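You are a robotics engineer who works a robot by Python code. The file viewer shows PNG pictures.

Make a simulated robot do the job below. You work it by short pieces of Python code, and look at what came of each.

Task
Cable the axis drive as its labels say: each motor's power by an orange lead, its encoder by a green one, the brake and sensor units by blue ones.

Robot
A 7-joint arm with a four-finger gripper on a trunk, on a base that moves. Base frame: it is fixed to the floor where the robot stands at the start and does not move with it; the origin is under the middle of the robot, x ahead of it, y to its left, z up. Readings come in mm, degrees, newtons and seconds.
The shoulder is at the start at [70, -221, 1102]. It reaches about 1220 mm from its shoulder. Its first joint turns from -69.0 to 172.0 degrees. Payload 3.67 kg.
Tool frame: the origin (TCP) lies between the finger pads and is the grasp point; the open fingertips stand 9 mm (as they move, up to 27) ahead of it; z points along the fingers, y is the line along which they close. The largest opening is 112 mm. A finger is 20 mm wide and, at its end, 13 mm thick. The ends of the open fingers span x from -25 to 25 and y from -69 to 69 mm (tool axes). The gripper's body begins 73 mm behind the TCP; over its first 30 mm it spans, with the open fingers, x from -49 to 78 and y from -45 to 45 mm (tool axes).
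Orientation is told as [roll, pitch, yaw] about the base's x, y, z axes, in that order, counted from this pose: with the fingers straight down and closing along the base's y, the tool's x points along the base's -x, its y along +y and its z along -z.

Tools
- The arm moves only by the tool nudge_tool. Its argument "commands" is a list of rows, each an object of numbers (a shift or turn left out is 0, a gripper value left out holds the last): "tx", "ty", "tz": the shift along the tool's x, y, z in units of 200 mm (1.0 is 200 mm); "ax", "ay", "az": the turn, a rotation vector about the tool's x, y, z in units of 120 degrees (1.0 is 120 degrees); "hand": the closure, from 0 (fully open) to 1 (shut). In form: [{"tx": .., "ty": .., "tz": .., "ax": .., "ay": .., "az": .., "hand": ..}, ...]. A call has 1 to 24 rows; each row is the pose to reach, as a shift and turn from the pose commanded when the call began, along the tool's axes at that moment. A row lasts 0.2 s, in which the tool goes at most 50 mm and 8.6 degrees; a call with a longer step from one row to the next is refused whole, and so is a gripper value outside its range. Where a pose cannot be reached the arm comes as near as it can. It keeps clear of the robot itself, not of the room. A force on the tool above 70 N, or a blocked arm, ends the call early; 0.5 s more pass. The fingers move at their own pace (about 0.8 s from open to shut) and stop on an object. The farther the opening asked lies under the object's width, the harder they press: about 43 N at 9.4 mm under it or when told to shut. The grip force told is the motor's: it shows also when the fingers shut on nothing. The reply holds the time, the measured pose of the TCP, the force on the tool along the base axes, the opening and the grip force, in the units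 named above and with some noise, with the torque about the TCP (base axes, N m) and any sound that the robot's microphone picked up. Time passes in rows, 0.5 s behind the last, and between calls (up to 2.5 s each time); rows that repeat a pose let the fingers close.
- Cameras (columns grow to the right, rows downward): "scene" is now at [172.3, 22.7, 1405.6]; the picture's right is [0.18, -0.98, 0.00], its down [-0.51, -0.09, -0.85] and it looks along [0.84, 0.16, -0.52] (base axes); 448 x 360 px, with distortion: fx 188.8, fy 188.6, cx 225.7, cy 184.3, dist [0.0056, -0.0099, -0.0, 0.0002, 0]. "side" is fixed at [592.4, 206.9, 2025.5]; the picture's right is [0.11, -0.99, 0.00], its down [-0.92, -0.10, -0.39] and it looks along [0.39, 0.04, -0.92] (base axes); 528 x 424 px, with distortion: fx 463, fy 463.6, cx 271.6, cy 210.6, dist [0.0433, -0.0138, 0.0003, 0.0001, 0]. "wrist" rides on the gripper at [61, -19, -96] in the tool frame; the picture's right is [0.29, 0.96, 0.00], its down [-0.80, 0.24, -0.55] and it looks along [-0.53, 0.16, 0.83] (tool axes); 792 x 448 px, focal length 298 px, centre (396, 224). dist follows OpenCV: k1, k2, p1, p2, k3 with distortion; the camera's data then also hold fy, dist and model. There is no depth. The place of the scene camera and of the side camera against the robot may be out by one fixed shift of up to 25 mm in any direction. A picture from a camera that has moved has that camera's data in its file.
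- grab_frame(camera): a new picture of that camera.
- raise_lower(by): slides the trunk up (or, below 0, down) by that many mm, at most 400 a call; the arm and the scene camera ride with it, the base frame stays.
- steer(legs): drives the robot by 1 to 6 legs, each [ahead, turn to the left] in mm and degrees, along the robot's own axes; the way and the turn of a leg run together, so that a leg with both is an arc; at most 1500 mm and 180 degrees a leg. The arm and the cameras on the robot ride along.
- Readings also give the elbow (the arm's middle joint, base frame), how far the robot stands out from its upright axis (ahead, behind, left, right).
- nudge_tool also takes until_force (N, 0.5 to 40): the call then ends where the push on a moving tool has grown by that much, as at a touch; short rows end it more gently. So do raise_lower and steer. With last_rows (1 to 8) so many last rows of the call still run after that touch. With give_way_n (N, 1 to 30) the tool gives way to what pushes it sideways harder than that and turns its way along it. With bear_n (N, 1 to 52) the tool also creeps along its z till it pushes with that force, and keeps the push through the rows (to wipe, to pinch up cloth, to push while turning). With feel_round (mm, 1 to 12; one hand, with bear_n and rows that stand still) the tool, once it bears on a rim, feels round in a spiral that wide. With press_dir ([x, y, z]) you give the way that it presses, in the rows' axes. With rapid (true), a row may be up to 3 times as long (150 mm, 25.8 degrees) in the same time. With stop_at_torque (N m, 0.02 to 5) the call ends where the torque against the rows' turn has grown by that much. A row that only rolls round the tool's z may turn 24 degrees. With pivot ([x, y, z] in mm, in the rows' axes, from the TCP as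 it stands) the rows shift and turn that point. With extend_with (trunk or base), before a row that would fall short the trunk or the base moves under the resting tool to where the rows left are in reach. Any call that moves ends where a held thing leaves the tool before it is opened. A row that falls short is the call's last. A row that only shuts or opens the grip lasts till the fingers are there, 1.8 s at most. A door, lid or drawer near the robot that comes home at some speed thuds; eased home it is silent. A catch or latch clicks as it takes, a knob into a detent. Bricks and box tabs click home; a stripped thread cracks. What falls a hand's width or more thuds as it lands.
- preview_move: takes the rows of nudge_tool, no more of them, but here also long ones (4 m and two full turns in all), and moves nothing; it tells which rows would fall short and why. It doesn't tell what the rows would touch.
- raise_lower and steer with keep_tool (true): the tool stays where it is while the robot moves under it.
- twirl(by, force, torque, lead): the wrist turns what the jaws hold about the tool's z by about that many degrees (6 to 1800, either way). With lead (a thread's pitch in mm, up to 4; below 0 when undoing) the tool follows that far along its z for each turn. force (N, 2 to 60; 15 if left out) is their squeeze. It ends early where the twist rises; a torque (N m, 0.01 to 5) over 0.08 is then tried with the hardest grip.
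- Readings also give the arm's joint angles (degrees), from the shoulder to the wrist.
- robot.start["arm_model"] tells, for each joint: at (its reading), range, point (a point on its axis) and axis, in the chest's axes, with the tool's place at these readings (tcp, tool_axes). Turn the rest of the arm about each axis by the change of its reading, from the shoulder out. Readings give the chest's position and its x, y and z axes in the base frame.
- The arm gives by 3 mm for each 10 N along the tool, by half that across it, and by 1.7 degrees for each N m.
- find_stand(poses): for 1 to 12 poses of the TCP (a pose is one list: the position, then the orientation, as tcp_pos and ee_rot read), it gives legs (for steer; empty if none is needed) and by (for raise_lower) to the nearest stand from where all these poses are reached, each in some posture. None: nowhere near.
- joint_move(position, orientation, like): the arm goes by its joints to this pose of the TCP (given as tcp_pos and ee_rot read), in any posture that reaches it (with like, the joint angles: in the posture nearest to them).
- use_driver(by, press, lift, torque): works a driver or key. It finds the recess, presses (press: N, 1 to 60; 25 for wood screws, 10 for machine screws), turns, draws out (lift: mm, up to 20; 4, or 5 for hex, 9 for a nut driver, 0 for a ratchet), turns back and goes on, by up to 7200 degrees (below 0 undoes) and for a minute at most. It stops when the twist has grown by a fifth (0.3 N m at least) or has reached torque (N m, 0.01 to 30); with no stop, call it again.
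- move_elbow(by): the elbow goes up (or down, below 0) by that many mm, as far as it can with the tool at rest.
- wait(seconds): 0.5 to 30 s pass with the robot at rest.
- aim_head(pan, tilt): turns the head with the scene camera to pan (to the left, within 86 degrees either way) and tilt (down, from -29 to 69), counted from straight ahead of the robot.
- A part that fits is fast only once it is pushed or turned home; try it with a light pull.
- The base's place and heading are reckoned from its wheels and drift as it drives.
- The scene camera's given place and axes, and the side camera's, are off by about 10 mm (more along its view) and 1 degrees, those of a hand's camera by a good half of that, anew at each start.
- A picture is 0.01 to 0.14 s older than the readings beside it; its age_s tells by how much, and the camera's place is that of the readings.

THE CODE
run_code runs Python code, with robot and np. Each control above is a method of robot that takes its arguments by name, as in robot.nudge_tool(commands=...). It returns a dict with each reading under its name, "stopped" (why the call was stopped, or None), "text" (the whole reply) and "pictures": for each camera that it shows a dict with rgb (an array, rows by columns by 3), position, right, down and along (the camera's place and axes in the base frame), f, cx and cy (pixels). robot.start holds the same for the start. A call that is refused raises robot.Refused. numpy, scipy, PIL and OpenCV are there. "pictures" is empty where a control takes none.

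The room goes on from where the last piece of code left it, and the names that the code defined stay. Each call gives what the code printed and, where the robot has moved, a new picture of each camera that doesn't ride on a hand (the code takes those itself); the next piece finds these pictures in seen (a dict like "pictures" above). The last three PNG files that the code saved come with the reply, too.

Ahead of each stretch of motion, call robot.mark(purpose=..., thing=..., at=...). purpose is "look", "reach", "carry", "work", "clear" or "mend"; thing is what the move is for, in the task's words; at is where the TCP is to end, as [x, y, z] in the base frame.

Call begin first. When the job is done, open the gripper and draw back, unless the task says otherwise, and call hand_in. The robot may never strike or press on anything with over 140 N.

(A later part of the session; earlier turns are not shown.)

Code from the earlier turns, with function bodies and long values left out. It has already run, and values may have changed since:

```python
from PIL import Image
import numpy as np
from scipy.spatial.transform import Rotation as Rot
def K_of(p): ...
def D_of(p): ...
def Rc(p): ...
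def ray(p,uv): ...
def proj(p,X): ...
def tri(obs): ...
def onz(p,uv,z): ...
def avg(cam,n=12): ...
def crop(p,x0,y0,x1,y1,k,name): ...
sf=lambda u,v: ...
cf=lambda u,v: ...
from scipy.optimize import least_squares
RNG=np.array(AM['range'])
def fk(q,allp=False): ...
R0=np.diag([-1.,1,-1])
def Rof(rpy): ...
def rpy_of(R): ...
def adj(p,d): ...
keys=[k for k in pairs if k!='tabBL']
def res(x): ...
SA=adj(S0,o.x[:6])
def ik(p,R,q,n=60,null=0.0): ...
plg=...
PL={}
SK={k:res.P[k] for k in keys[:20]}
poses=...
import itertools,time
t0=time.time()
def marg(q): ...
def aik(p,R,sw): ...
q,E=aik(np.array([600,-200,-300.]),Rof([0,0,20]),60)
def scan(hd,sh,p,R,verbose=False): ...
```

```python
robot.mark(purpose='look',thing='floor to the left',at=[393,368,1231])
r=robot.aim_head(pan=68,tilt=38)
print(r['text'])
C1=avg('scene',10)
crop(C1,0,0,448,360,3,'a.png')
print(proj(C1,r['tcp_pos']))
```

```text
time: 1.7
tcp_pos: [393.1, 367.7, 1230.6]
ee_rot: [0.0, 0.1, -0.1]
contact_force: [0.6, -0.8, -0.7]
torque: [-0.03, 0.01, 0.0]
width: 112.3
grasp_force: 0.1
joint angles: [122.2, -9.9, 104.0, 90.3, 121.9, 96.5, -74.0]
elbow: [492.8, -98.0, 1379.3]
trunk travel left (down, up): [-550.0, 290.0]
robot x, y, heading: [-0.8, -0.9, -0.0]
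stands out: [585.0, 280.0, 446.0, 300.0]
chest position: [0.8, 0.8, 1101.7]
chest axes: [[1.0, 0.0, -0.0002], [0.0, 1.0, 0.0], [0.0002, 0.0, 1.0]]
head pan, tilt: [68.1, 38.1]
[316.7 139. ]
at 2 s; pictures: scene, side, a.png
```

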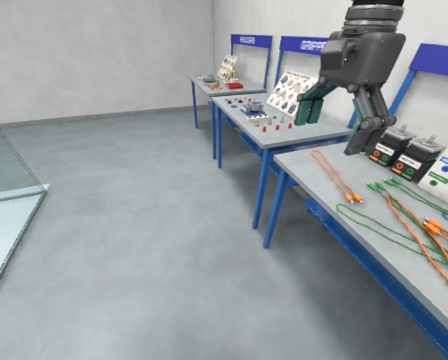

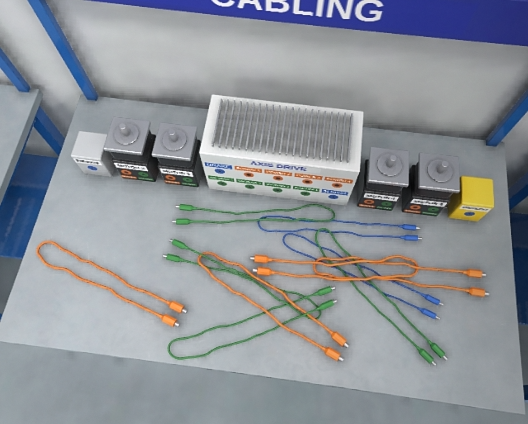

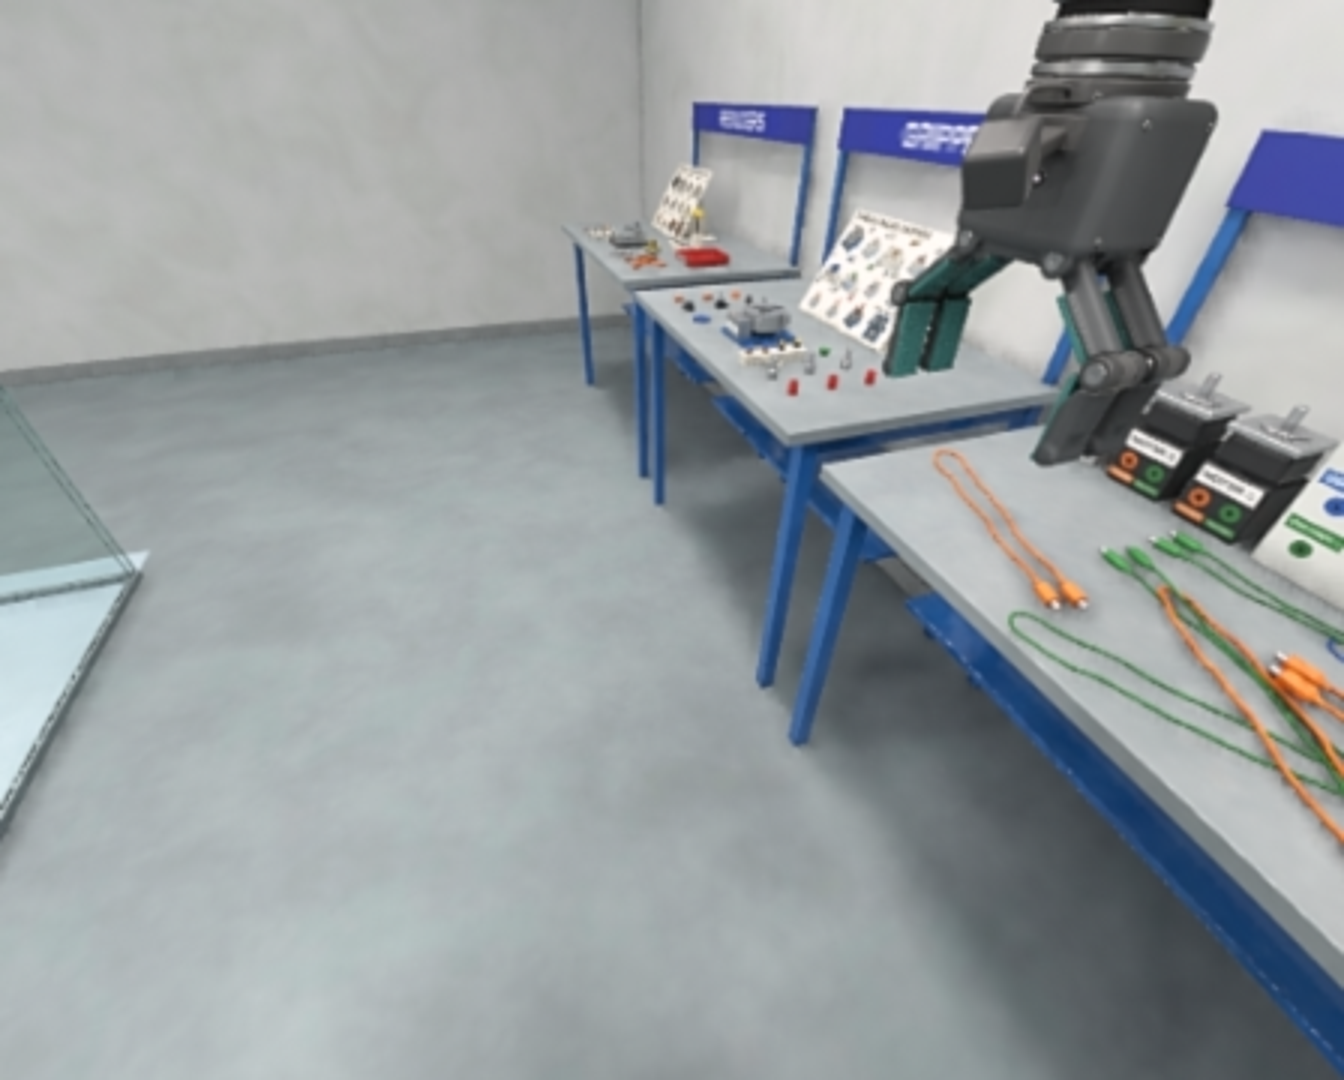

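```python
for uv in [(49,184),(0,276),(266,247),(255,228)]: print(onz(C1,uv,0))
crop(C1,280,0,410,165,7,'a.png')
# overlay hand box
im=Image.open('a.png');from PIL import ImageDraw
d=ImageDraw.Draw(im);Rt=Rof(r['ee_rot']);tp=np.array(r['tcp_pos'])
for P in [(x,y,z) for x in(-49,78) for y in (-45,45) for z in(-73,-103)]+[(x,y,9) for x in(-25,25) for y in(-69,-56,56,69)]+[(61,-19,-96),(0,0,0)]:
    u=(proj(C1,tp+Rt@np.array(P))+.5-[280,0])*7;d.ellipse([u[0]-3,u[1]-3,u[0]+3,u[1]+3],fill='red');d.text(u+3,str(P),fill='yellow')
im.save('a.png')
print(robot.find_stand(poses=[list(SK['brakeU']+[-50,0,20])+[0,-6,0],list(SK['sens']+[-50,0,20])+[0,-6,0],[747,462,915,0,0,-111],[708,68,915,0,0,-117],[935,-276,915,0,0,-91]])['text'])
```

```text
[-1210.2  2554.7     0. ]
[-1222.4  1355.      0. ]
[751.8 838.8   0. ]
[ 763.4 1049.1    0. ]
legs: [[0.0, 56.3], [540.8, 0.0], [0.0, -56.3]]
by: 100.0
at 2 s; pictures: scene, side, a.png
```

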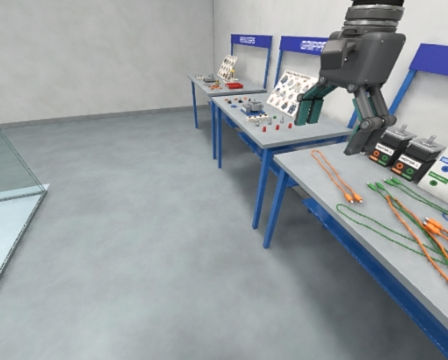

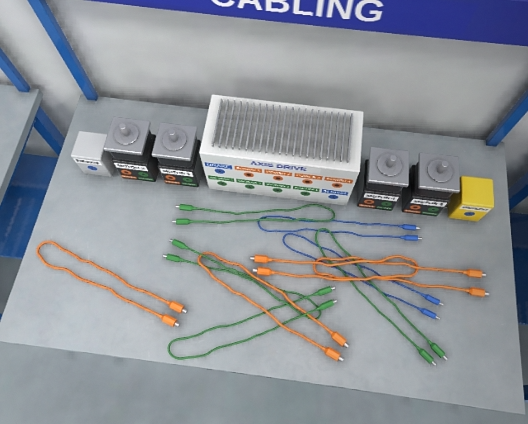

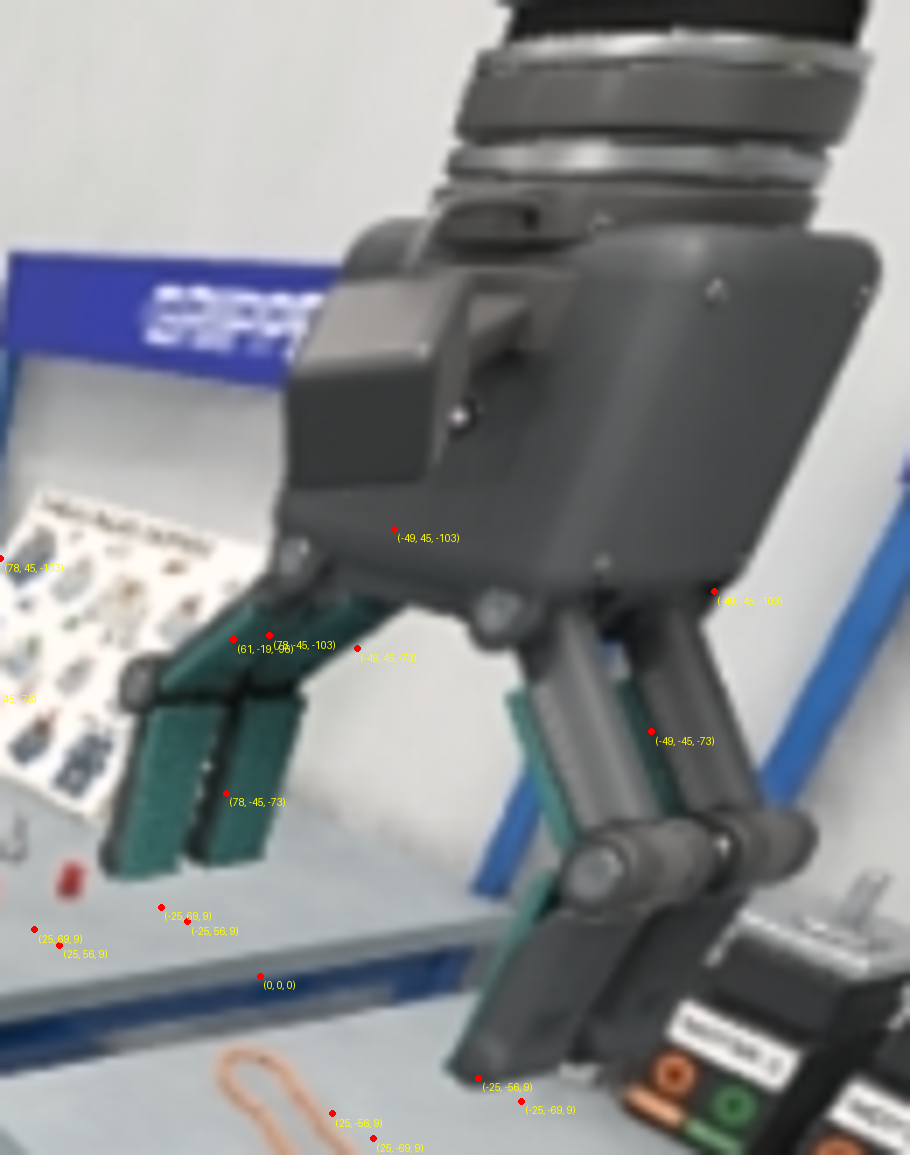

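```python
cc=lambda u,v:((u+.5)/7-.5+280,(v+.5)/7-.5)
cor=[((25,56,9),(120,879)),((5,56,9),(180,872)),((-5,56,9),(208,867)),((-25,56,9),(263,858)),((25,-56,9),(446,1068)),((25,-69,9),(482,1085))]
def rs(x):
    p=adj(C1,x);return np.r_[np.concatenate([(proj(p,tp+Rt@np.array(P))-cc(*u))/.7 for P,u in cor]),x[:3]/17,x[3:]]
o2=least_squares(rs,np.zeros(6));print(o2.x,o2.cost);C1a=adj(C1,o2.x)
crop(C1,280,0,410,165,7,'a.png');im=Image.open('a.png');d=ImageDraw.Draw(im)
def L(a,b,c):
    u=(proj(C1a,[tp+Rt@np.array(a),tp+Rt@np.array(b)])+.5-[280,0])*7;d.line(list(u.ravel()),fill=c)
for z,c in((-73,'red'),(-103,'yellow'),(-133,'cyan')):
    Q=[(-49,-45,z),(49,-45,z),(49,45,z),(-49,45,z)]
    for i in range(4):L(Q[i],Q[(i+1)%4],c)
L((0,0,0),(0,0,-221),'lime');L((61,-19,-96),(78,-19,-96),'magenta')
for y in(-62,62):L((25,y,9),(25,y,-30),'white')
im.save('a.png')
```

```text
[  4.8  23.3 -21.3  -1.    0.4   0.4] 5.617919511709805
at 2 s; pictures: a.png
```

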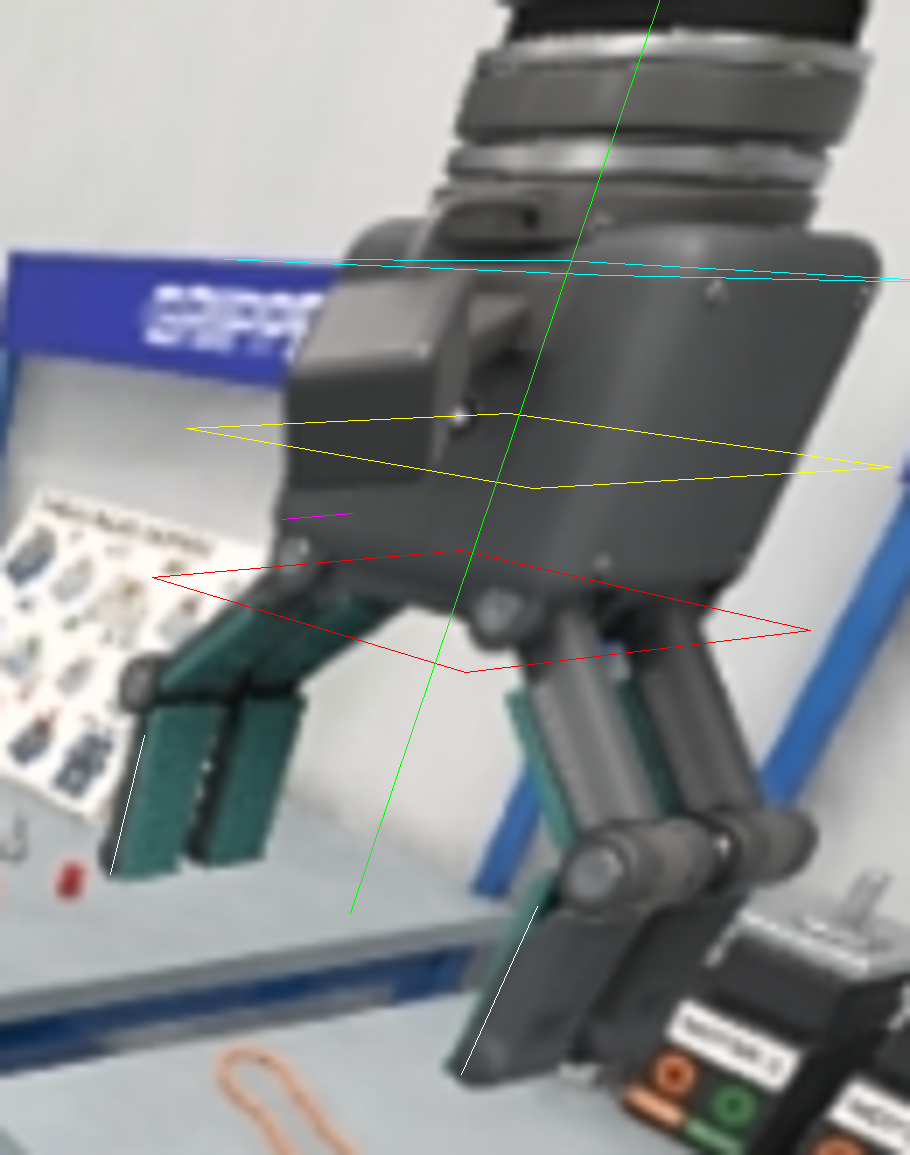

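```python
robot.mark(purpose='reach',thing='leads on the bench',at=[265,930,1400])
r=robot.steer(legs=[[0,75],[430,0],[0,-45]]);print(r['text'])
if not r['stopped']:
    r=robot.raise_lower(by=160)
    r=robot.aim_head(pan=-38,tilt=42);print(r['text'])
```

```text
time: 9.7
tcp_pos: [244.4, 943.0, 1231.1]
ee_rot: [0.0, 0.0, 31.4]
contact_force: [-0.4, 0.0, 0.3]
torque: [0.03, 0.0, -0.05]
width: 112.3
grasp_force: 0.2
joint angles: [122.2, -9.9, 104.0, 90.3, 121.9, 96.5, -73.9]
elbow: [572.2, 594.1, 1378.6]
trunk travel left (down, up): [-550.0, 290.0]
robot x, y, heading: [98.8, 425.0, 31.3]
stands out: [585.0, 280.0, 446.0, 300.0]
chest position: [100.4, 425.4, 1101.5]
chest axes: [[0.8533, 0.5215, 0.0], [-0.5215, 0.8533, -0.0002], [-0.0001, 0.0002, 1.0]]
head pan, tilt: [68.1, 38.1]
time: 14.4
tcp_pos: [243.5, 942.4, 1390.6]
ee_rot: [0.0, 0.0, 31.4]
contact_force: [-0.2, 0.6, -0.4]
torque: [-0.01, 0.0, -0.01]
width: 112.3
grasp_force: 0.2
joint angles: [122.2, -9.8, 104.0, 90.3, 121.9, 96.5, -74.0]
elbow: [570.1, 600.7, 1534.5]
trunk travel left (down, up): [-710.0, 130.0]
robot x, y, heading: [98.8, 425.0, 31.4]
stands out: [585.0, 280.0, 446.0, 300.0]
chest position: [99.3, 423.4, 1259.7]
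chest axes: [[0.8527, 0.5224, -0.0002], [-0.5224, 0.8527, 0.0], [0.0001, 0.0001, 1.0]]
head pan, tilt: [-38.0, 42.1]
at 14 s; pictures: scene, side
```

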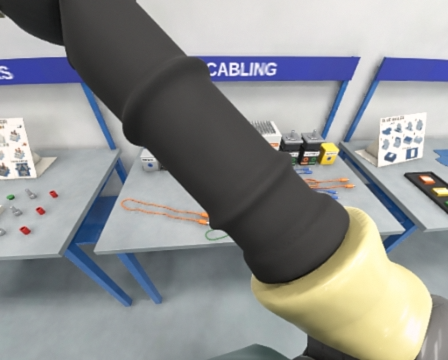

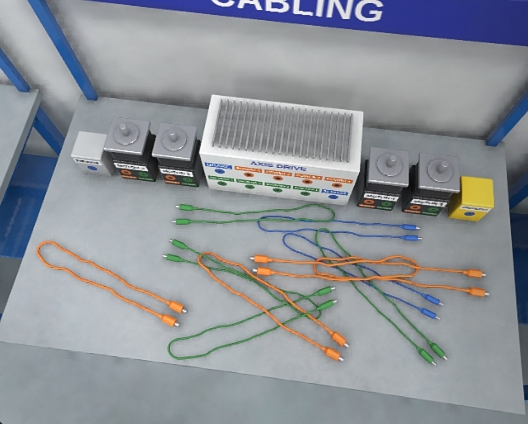

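```python
cur=r
def chest(r): return np.array(r['chest position']),np.array(r['chest axes']).T
def like_for(p,R,sw):
    c,A=chest(cur);return aik(A.T@(np.array(p,float)-c),A.T@R,sw)
print(np.array(cur['chest axes']))
c,A=chest(cur)
print(c+A@fk(np.array(cur['joint angles']))[0], c+A.T@fk(np.array(cur['joint angles']))[0],cur['tcp_pos'])
```

```text
[[ 0.9  0.5 -0. ]
 [-0.5  0.9  0. ]
 [ 0.   0.   1. ]]
[ 242.8  941.9 1389.5] [ 626.3  531.1 1389.7] [243.5, 942.4, 1390.6]
at 14 s; pictures: none, as the robot has not moved
```

```python
p=[860,420,1080];o=[0,-25,5]
q,E=like_for(p,Rof(o),80);print(q,E)
robot.mark(purpose='reach',thing='green lead',at=p)
r=robot.joint_move(position=p,orientation=o,like=[float(x) for x in q]);print(r['text']);cur=r
SHOTS=[]
def shot(n=4,save='w.png',k=2):
    global cur
    rs=[robot.grab_frame(camera='wrist') for i in range(n)]
    ps=[x['pictures']['wrist'] for x in rs];p=dict(ps[-1])
    p['rgb']=np.mean([q['rgb'].astype(float) for q in ps],0).round().astype(np.uint8)
    for a in('position','right','down','along'):p[a]=np.mean([q[a] for q in ps],0)
    p['tcp']=np.array(cur['tcp_pos']);p['R']=Rof(cur['ee_rot']);p['width']=cur['width']
    SHOTS.append(p)
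    if save:Image.fromarray(p['rgb'][::-1,::-1]).resize((792*k,448*k),Image.BICUBIC).save(save)
    return p
W=shot();print(robot.grab_frame(camera='wrist').keys())
```

```text
[154.5  15.7  -9.  127.1 -91.7 -13.9  97.8] [ 317.3 -367.7  434.9]
time: 21.6
tcp_pos: [860.5, 421.1, 1078.9]
ee_rot: [0.1, -25.1, 5.2]
contact_force: [0.1, -0.3, 0.4]
torque: [0.01, 0.02, -0.02]
width: 112.3
grasp_force: 0.0
joint angles: [154.1, 14.4, -9.9, 127.3, -93.4, -12.1, 99.9]
elbow: [563.2, 287.5, 1697.1]
trunk travel left (down, up): [-710.0, 130.0]
robot x, y, heading: [98.8, 425.0, 31.4]
stands out: [700.0, 280.0, 300.0, 474.0]
chest position: [100.3, 423.7, 1261.3]
chest axes: [[0.8527, 0.5224, 0.0], [-0.5224, 0.8527, 0.0003], [0.0002, -0.0002, 1.0]]
head pan, tilt: [-38.0, 42.1]
dict_keys(['stopped', 'text', 'taken', 'pictures'])
at 22 s; pictures: scene, side, w.png
```

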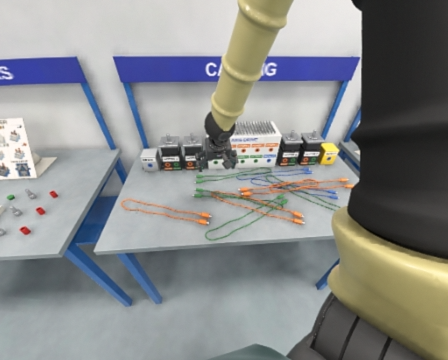

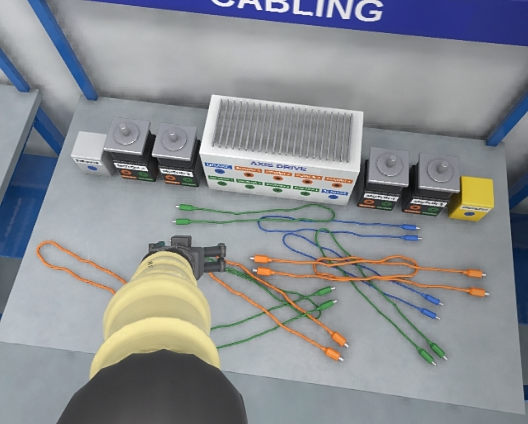

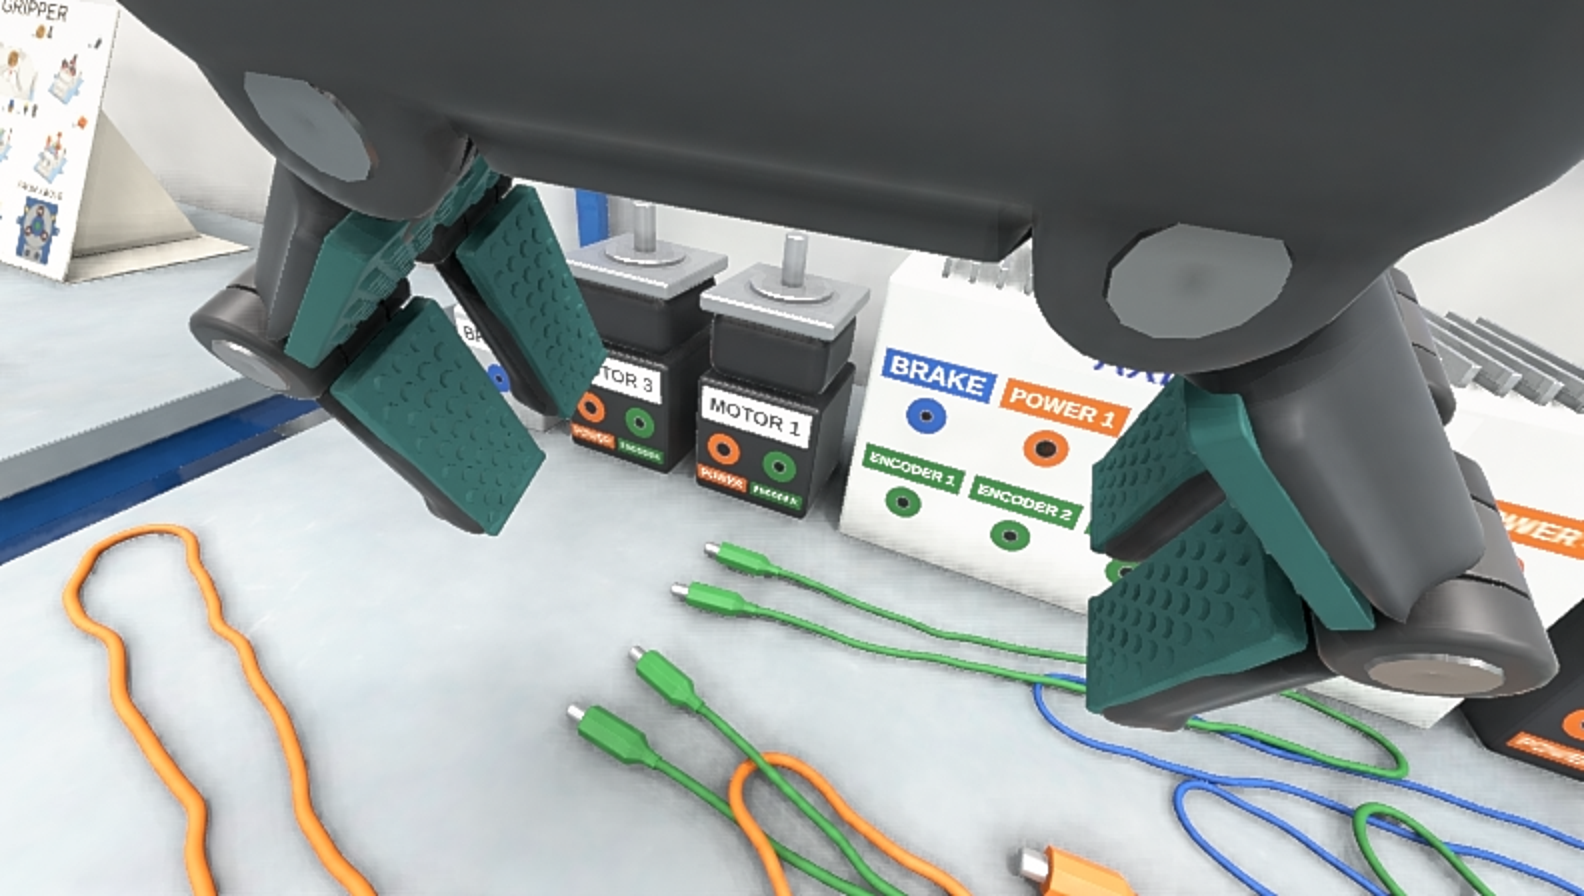

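```python
def cropw(p,x0,y0,x1,y1,k,name):
    # coordinates in the 180-degree-turned picture
    crop(p['rgb'][::-1,::-1],x0,y0,x1,y1,k,name)
cropw(W,270,255,420,400,8,'a.png');cropw(W,280,160,560,300,6,'b.png');cropw(W,490,325,792,448,5,'c.png')
```

```text
at 22 s; pictures: a.png, b.png, c.png
```

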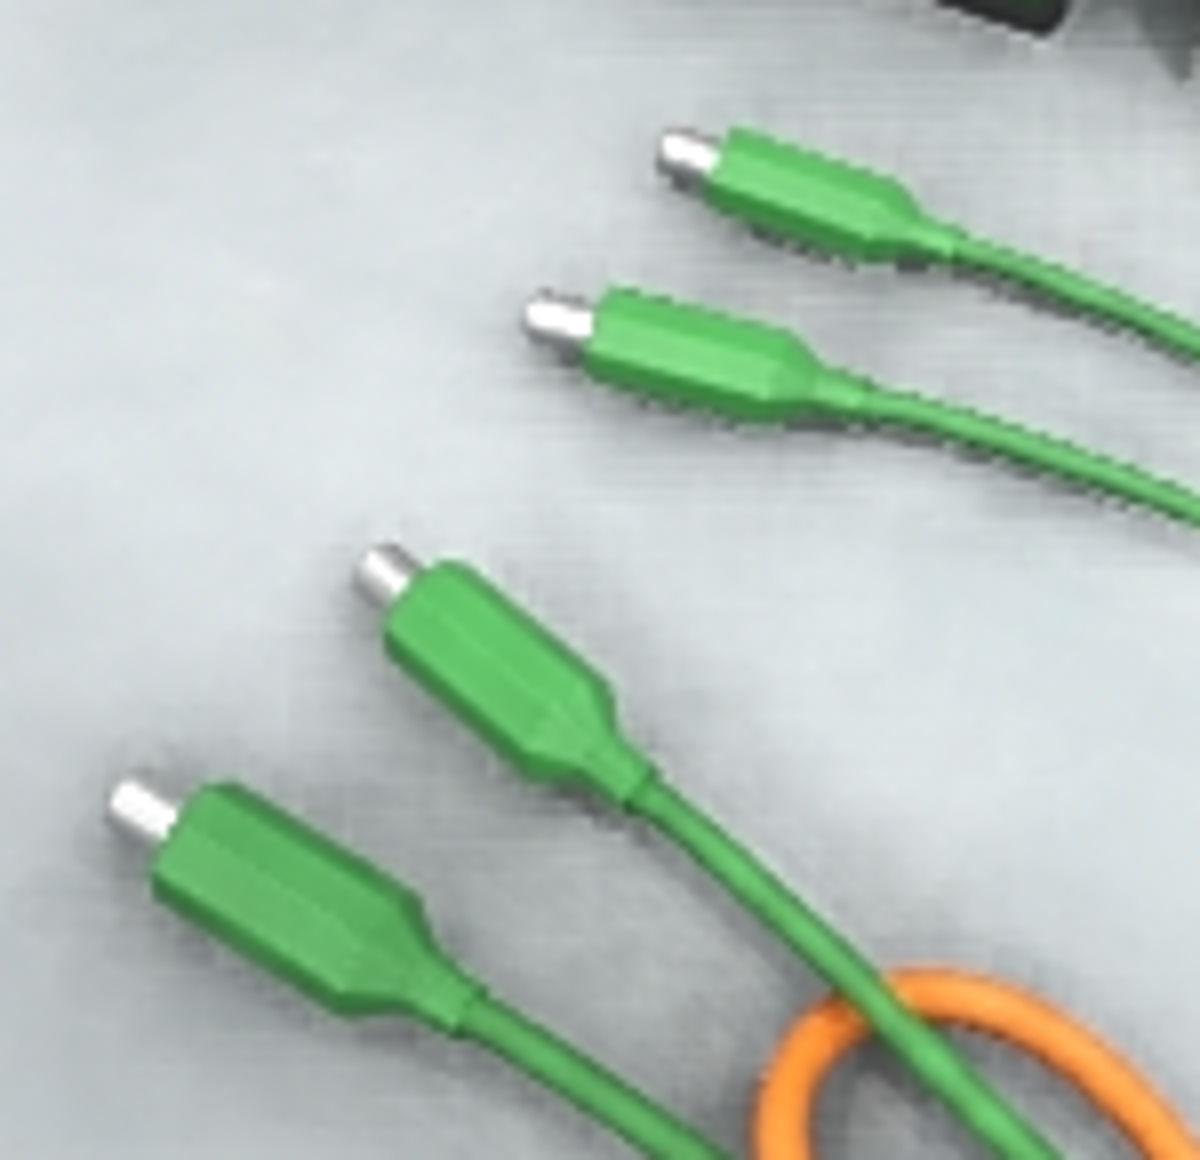

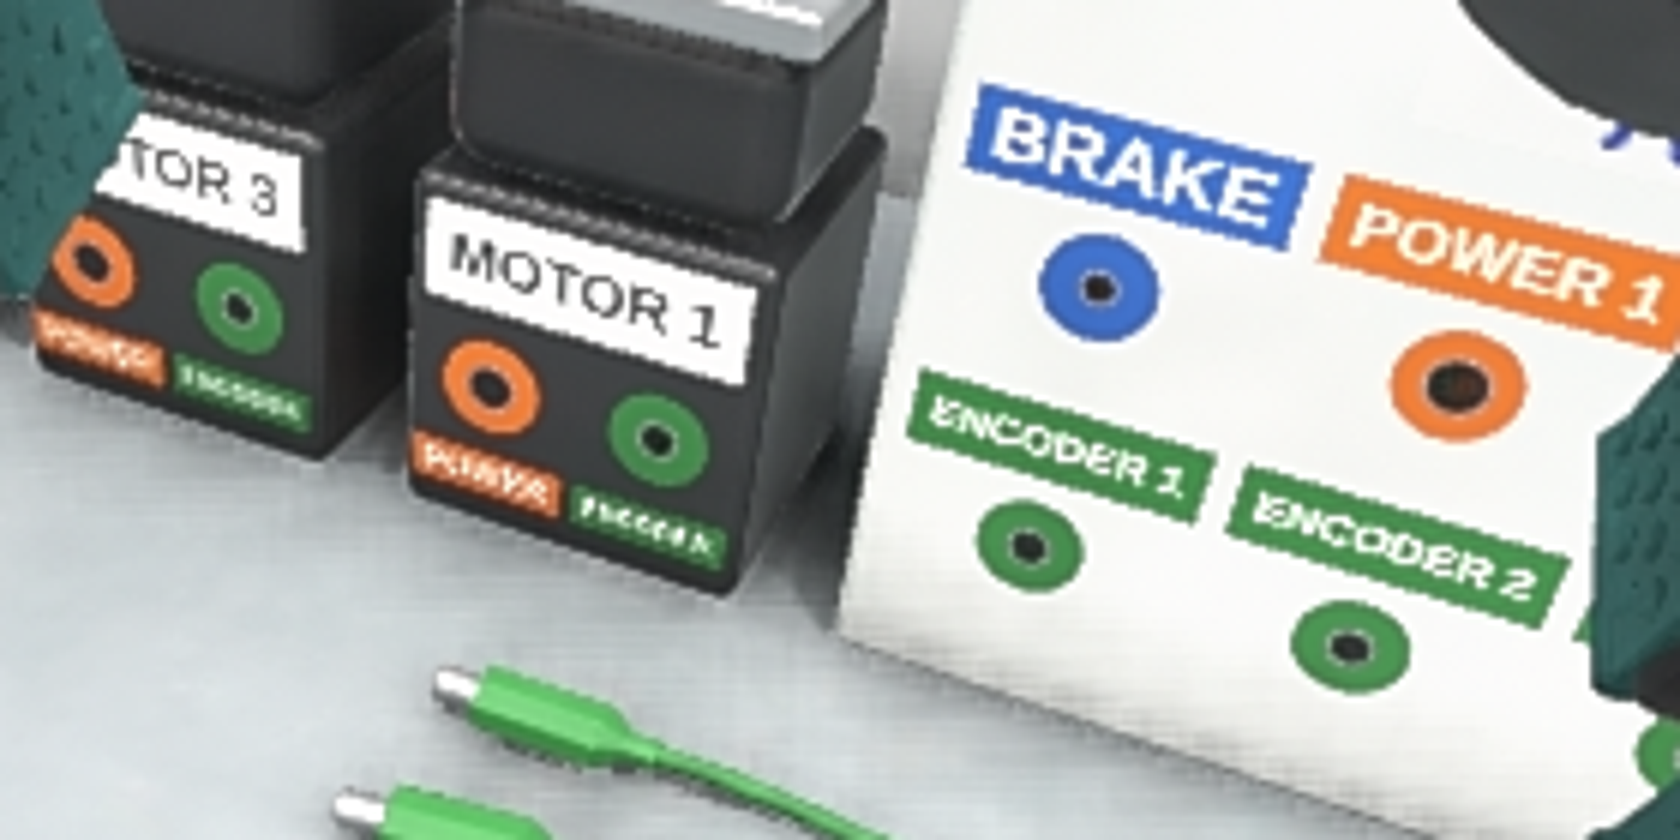

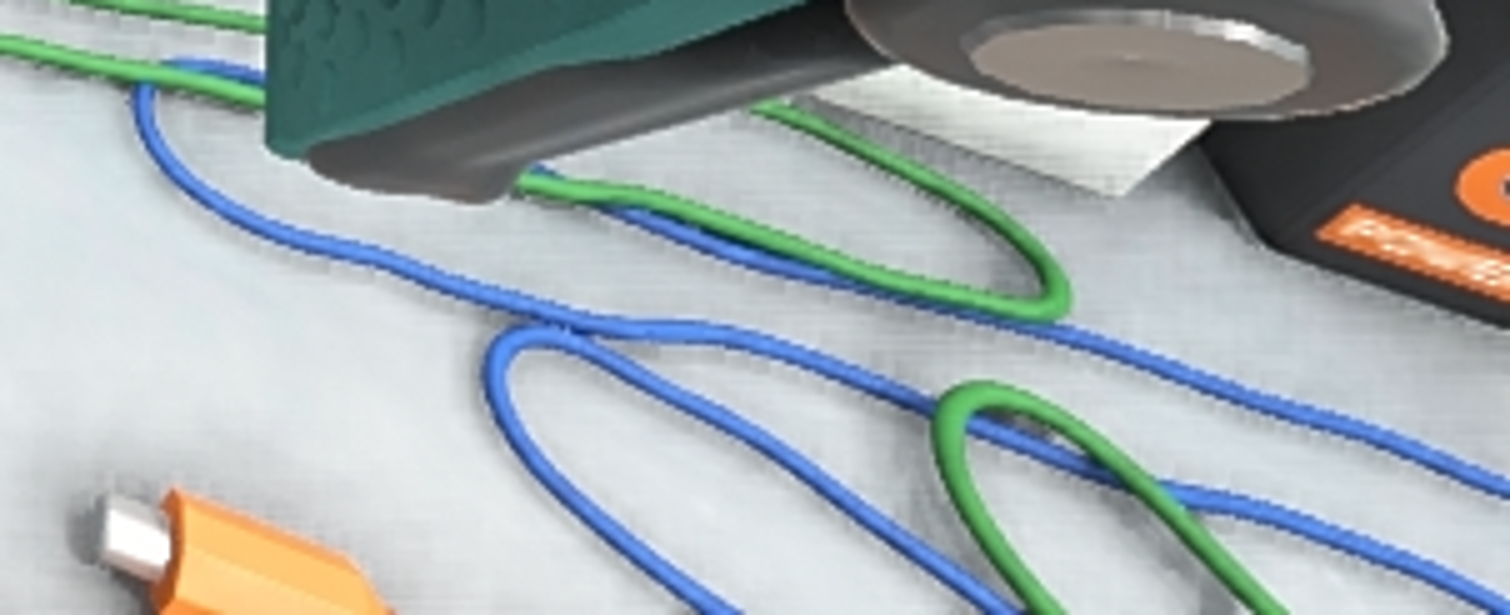

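```python
np.set_printoptions(precision=2)
def toolcam(p): return p['R'].T@(p['position']-p['tcp']),p['R'].T@Rc(p)
print(toolcam(W),W['f'])
CP,CR=toolcam(W)
U,_,V=np.linalg.svd(CR);CR=U@V
def tcam(he=np.zeros(6)):
    R=Rot.from_rotvec(np.radians(he[3:6])).as_matrix()@CR
    return dict(position=CP+he[:3],right=R[:,0],down=R[:,1],along=R[:,2],f=W['f'],cx=396.,cy=224.)
flip=lambda u:np.array([791,447])-np.array(u)
def overlay(p,pts,box,k,name,lines=()):
    x0,y0,x1,y1=box
    im=Image.fromarray(p['rgb'][::-1,::-1][y0:y1,x0:x1]).resize(((x1-x0)*k,(y1-y0)*k),Image.BICUBIC);d=ImageDraw.Draw(im)
    f=lambda u:(flip(u)+.5-[x0,y0])*k
    for u in pts:
        u=f(u);d.ellipse([u[0]-2,u[1]-2,u[0]+2,u[1]+2],fill='red')
    for a,b in lines:d.line(list(f(a))+list(f(b)),fill='magenta')
    im.save(name)
FP=[(x,y,9) for x in(-25,-5,5,25) for y in(-56.15,56.15)]
overlay(W,proj(tcam(),FP),(150,80,330,280),6,'a.png');overlay(W,proj(tcam(),FP),(510,180,690,380),6,'b.png')
```

```text
(array([ 62.44, -20.21, -95.76]), array([[ 0.29, -0.8 , -0.53],
       [ 0.96,  0.24,  0.16],
       [ 0.  , -0.55,  0.83]])) 298.2
at 22 s; pictures: a.png, b.png
```

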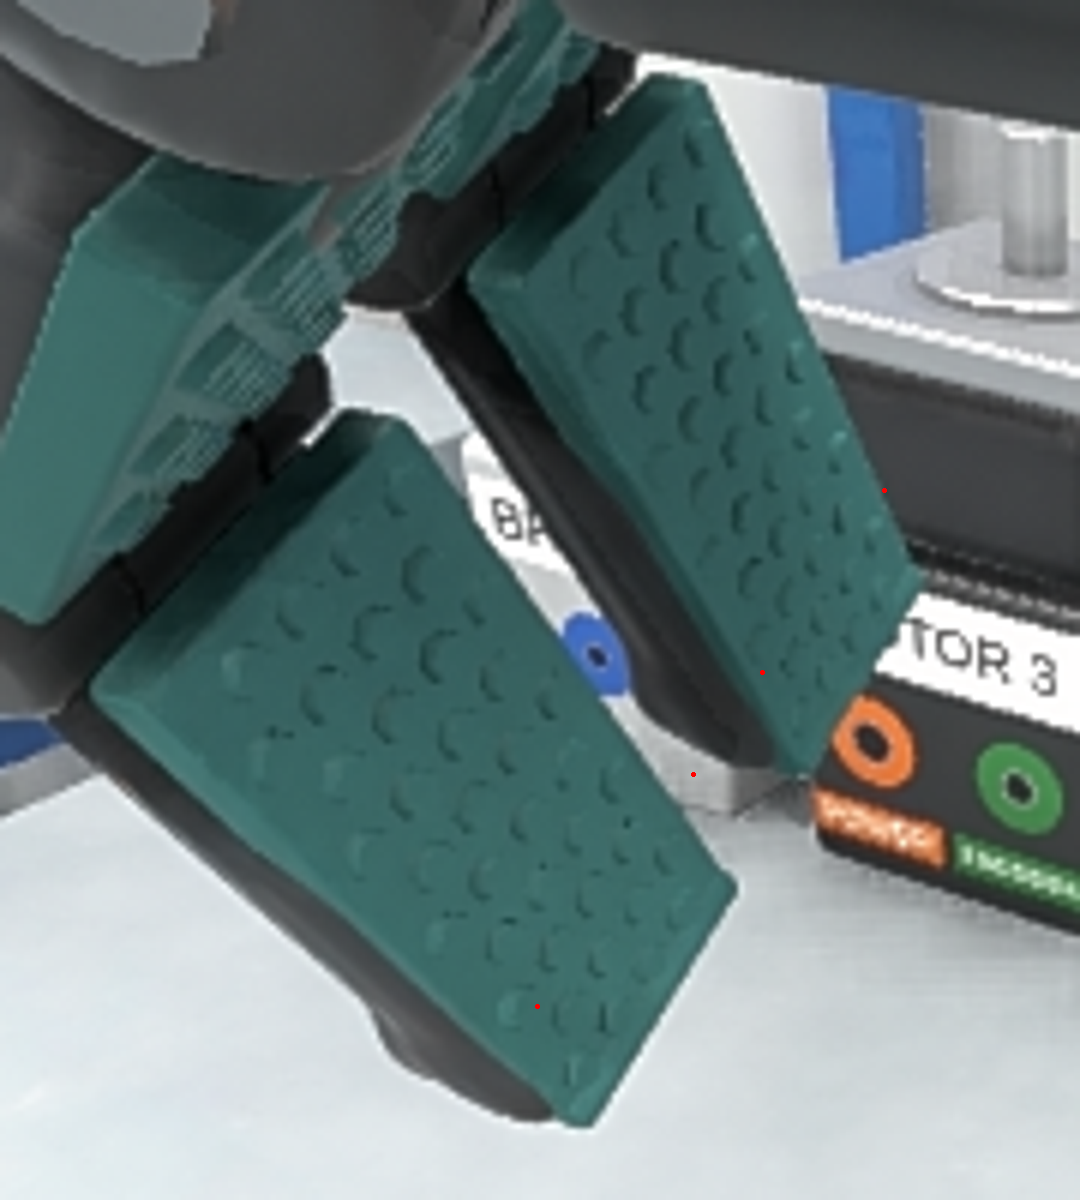

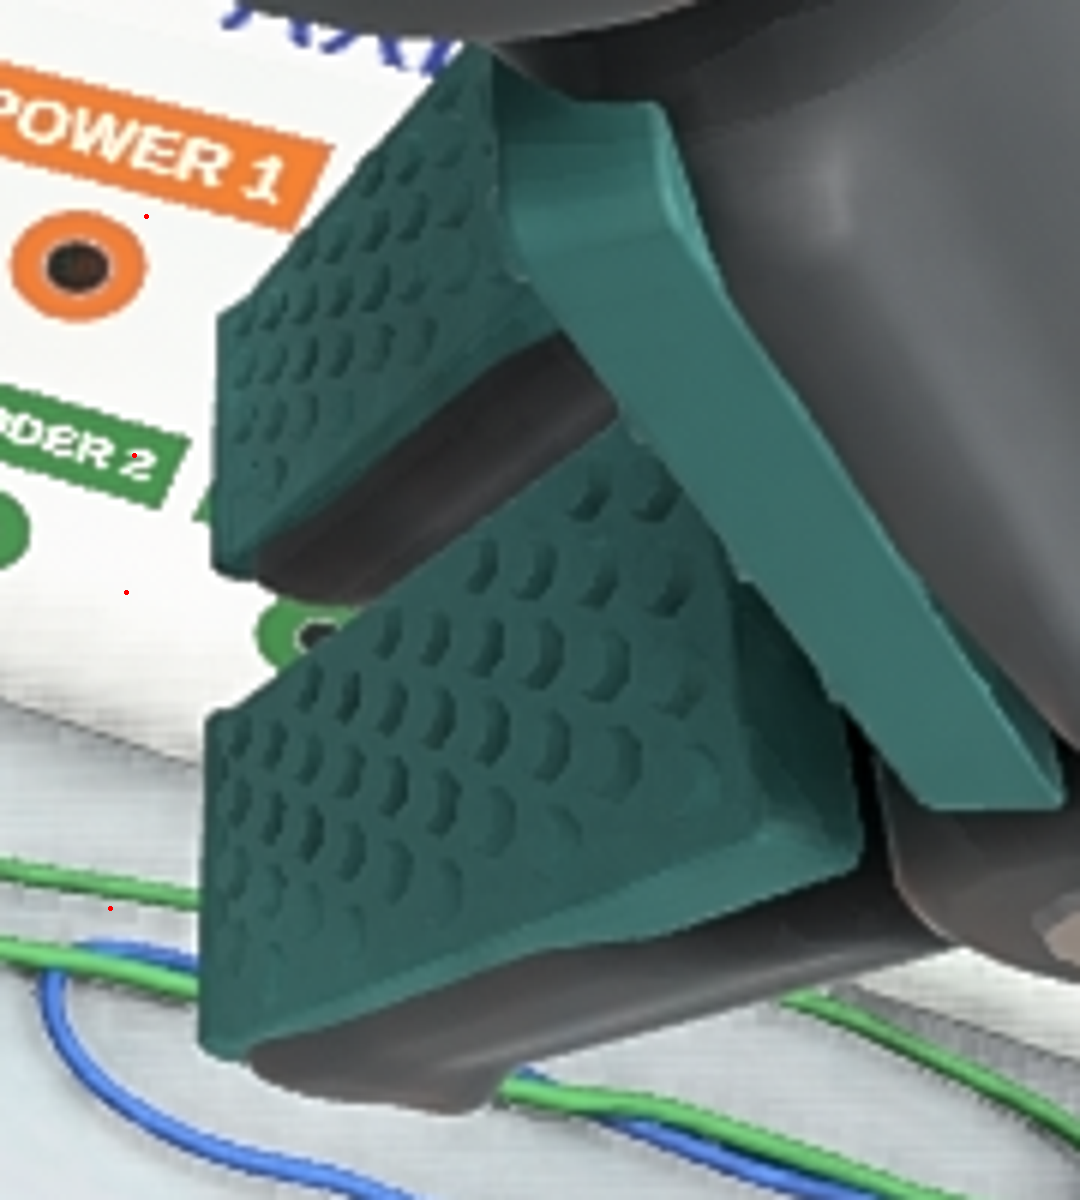

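```python
w0=robot.start['pictures']['wrist'];Rs=Rof(robot.start['ee_rot'])
CP=Rs.T@(w0['position']-np.array(robot.start['tcp_pos']));CR=Rs.T@Rc(w0);U,_,V=np.linalg.svd(CR);CR=U@V;print(CP)
def tool_of(p):
    U,_,V=np.linalg.svd(Rc(p));R=U@V@CR.T;return p['position']-R@CP,R
def wcam(p,he):
    t,R=tool_of(p);c=tcam(he);q=dict(p);q['position']=t+R@c['position']
    for a in('right','down','along'):q[a]=R@c[a]
    return q
unc=lambda box,k:(lambda u,v:flip(((u+.5)/k-.5+box[0],(v+.5)/k-.5+box[1])))
fa=unc((150,80),6);fb=unc((510,180),6)
FING=[((-1,1,1),fa(922,580)),((-1,0,1),fa(808,775)),((1,0,1),fa(737,888)),((1,1,1),fa(592,1127)),((-1,1,-1),fb(219,317)),((-1,0,-1),fb(212,563)),((1,0,-1),fb(206,718)),((1,1,-1),fb(198,1043))]
def fingres(he,g):
    P=np.array([(sx*(g[0] if o_ else g[1]),sy*g[2],g[3]) for (sx,o_,sy),u in FING])
    return np.r_[((proj(tcam(he),P)-np.array([u for _,u in FING]))/.5).ravel(),(g-[25,5,56.15,9])/[.7,.7,.5,.7]]
o3=least_squares(lambda x:np.r_[fingres(x[:6],x[6:]),x[:3]/6,x[3:6]/.6],np.r_[np.zeros(6),25,5,56,9]);print(o3.x,o3.cost,o3.fun[:16])
HE=o3.x[:6]
fb2=unc((280,160),6)
wob={'mA_p':fb2(91,263),'mA_e':fb2(239,308),'mB_p':fb2(492,387),'mB_e':fb2(658,439),'d00':fb2(1099,288),'d01':fb2(1459,386),'d10':fb2(1030,547),'d11':fb2(1350,647),'brakeU':fa(597,655),'d12':fb(318,635)}
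Wc=wcam(W,HE)
def r4(x):
    Rz=Rot.from_euler('z',x[3],degrees=True)
    return np.concatenate([proj(Wc,Rz.apply(SK[k]-SK['d10'])+SK['d10']+x[:3])-u for k,u in wob.items()])
o4=least_squares(r4,np.zeros(4));print(o4.x,o4.fun)
```

```text
[ 61.14 -18.81 -96.19]
[-5.46  4.26 -2.89 -0.24  0.88  0.25 24.76  5.29 56.2   9.04] 4.1724263767600185 [-0.43 -1.18  0.04  0.97 -0.16  0.29  0.39  0.07  0.7   0.18  0.36 -0.24 -0.4   0.24 -0.43 -0.31]
[  9.2   31.48 -37.12   1.14] [ 0.05 -0.79 -0.6  -1.63  0.41 -0.48 -0.96 -0.53  0.17  0.13  0.09  0.15  0.71  0.86  0.09  0.32  0.24  2.19 -0.26 -0.25]
at 22 s; pictures: none, as the robot has not moved
```

```python
from scipy.interpolate import PchipInterpolator
from scipy.ndimage import gaussian_filter1d
def now():
    p=robot.grab_frame(camera='wrist')['pictures']['wrist'];return tool_of(p)
HAND=0.0
def path(wps,v=42,w=7.8,start=None,rnd=.9,tail=0):
    # wps: (pos, [roll,pitch,yaw], hand or None); yaw is interpolated as given
    t0,R0_=start if start is not None else now()
    P=[np.r_[t0,rpy_of(R0_),HAND]]
    for p,o_,h in wps:P.append(np.r_[p,o_,P[-1][6] if h is None else h])
    P=np.array(P,float)
    def cost(P):
        d=np.diff(P,axis=0);return np.maximum(np.linalg.norm(d[:,:3],axis=1)/v,np.linalg.norm(d[:,3:6],axis=1)/w)+1e-6
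    s=np.r_[0,np.cumsum(cost(P))];ss=np.linspace(0,s[-1],400)
    Q=np.array([np.interp(ss,s,P[:,i]) for i in range(7)]).T
    if len(wps)>1:
        sg=min(rnd,min(s[1],s[-1]-s[-2])/2.)/(ss[1]);n=int(4*sg)+2
        if n<399:
            E=np.vstack([2*Q[0]-Q[n:0:-1],Q,2*Q[-1]-Q[-2:-n-2:-1]]);Q=gaussian_filter1d(E,sg,axis=0)[n:-n]
    s=np.r_[0,np.cumsum(cost(Q))];Ltot=s[-1]
    N=int(np.ceil(Ltot+1.2));prof=np.minimum(1,np.minimum(np.arange(1,N+1)*.6,np.arange(N,0,-1)*.4));
    while prof.sum()<Ltot:
        N+=1;prof=np.minimum(1,np.minimum(np.arange(1,N+1)*.6,np.arange(N,0,-1)*.4))
    sk=np.cumsum(prof)/prof.sum()*Ltot
    Z=np.array([np.interp(sk,s,Q[:,i]) for i in range(7)]).T
    return t0,R0_,np.vstack([Z]+[Z[-1:]]*tail)
def rows_of(t0,R0_,Z):
    out=[]
    for z in Z:
        d=R0_.T@(z[:3]-t0)/200;a=Rot.from_matrix(R0_.T@Rof(z[3:6])).as_rotvec(degrees=True)/120
        out.append(dict(tx=float(d[0]),ty=float(d[1]),tz=float(d[2]),ax=float(a[0]),ay=float(a[1]),az=float(a[2]),hand=float(np.clip(z[6],0,1))))
    return out
def brief(r):
    print('t',r['time'],'tcp',r['tcp_pos'],r['ee_rot'],'F',r['contact_force'],'T',r['torque'],'w',r['width'],'g',r['grasp_force'],'stop',r['stopped'])
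    known=('time','tcp_pos','ee_rot','contact_force','torque','width','grasp_force','joint angles','elbow','trunk','robot x','stands','chest','head')
    ex=[l for l in r['text'].split('\n') if not l.startswith(known)]
    print('   q',r['joint angles'],'elb',r['elbow'],'chest',r['chest position'],ex if ex else '')
def move(wps,check=True,dry=False,kw={},**k):
    global cur,HAND
    t0,R0_,Z=path(wps,**k)
    while len(Z):
        rows=rows_of(t0,R0_,Z[:24])
        if check:
            pv=robot.preview_move(commands=rows)
            if dry: print(len(Z),pv['text']);return
            if 'short' in pv['text'] and not pv['text'].lower().startswith(('all','every','no row')): print('PREVIEW',pv['text']);return None
        cur=robot.nudge_tool(commands=rows,**kw);HAND=rows[-1]['hand'];brief(cur)
        if cur['stopped']:return cur
        t0,R0_=Z[:24][-1][:3],Rof(Z[:24][-1][3:6]);Z=Z[24:]
    return cur
print(now()[0],rpy_of(now()[1]))
move([([1015,470,965],[0,-6,91],.68)],dry=True)
```

```text
[ 859.36  419.51 1077.49] [ -0.01 -24.84   5.26]
13 every row is in reach
at 22 s; pictures: scene, side
```

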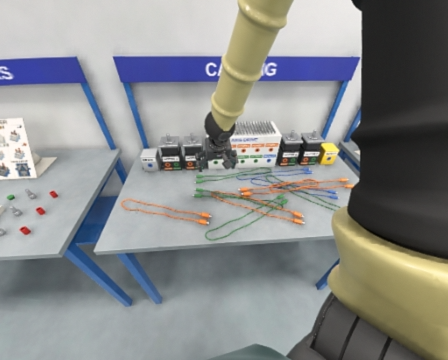

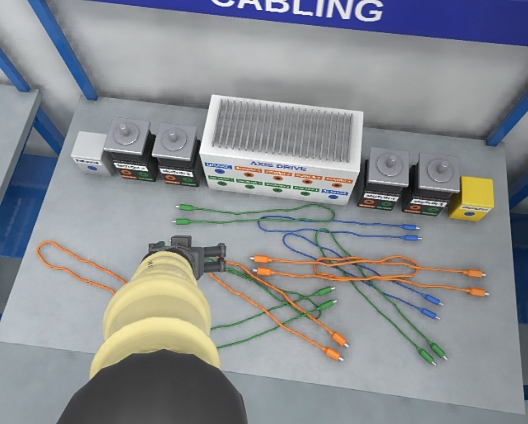

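```python
robot.mark(purpose='reach',thing='green lead',at=[1015,470,965])
move([([1015,470,965],[0,-6,91],.68)])
W=shot();t,R=tool_of(W);print(t,rpy_of(R))
```

```text
t 25.4 tcp [1015.0, 467.5, 968.2] [0.1, -6.1, 90.7] F [-0.2, -0.1, -1.1] T [0.02, 0.05, 0.0] w 35.5 g 0.1 stop None
   q [122.9, 46.7, 28.8, 89.3, -58.7, -52.5, -39.4] elb [744.6, 130.9, 1435.0] chest [99.6, 424.6, 1260.2] ["joints allow a turn about the tool's z of: [290.0, -140.0]"]
[1015.81  467.29  966.97] [ 0.03 -5.86 90.76]
at 25 s; pictures: scene, side, w.png
```

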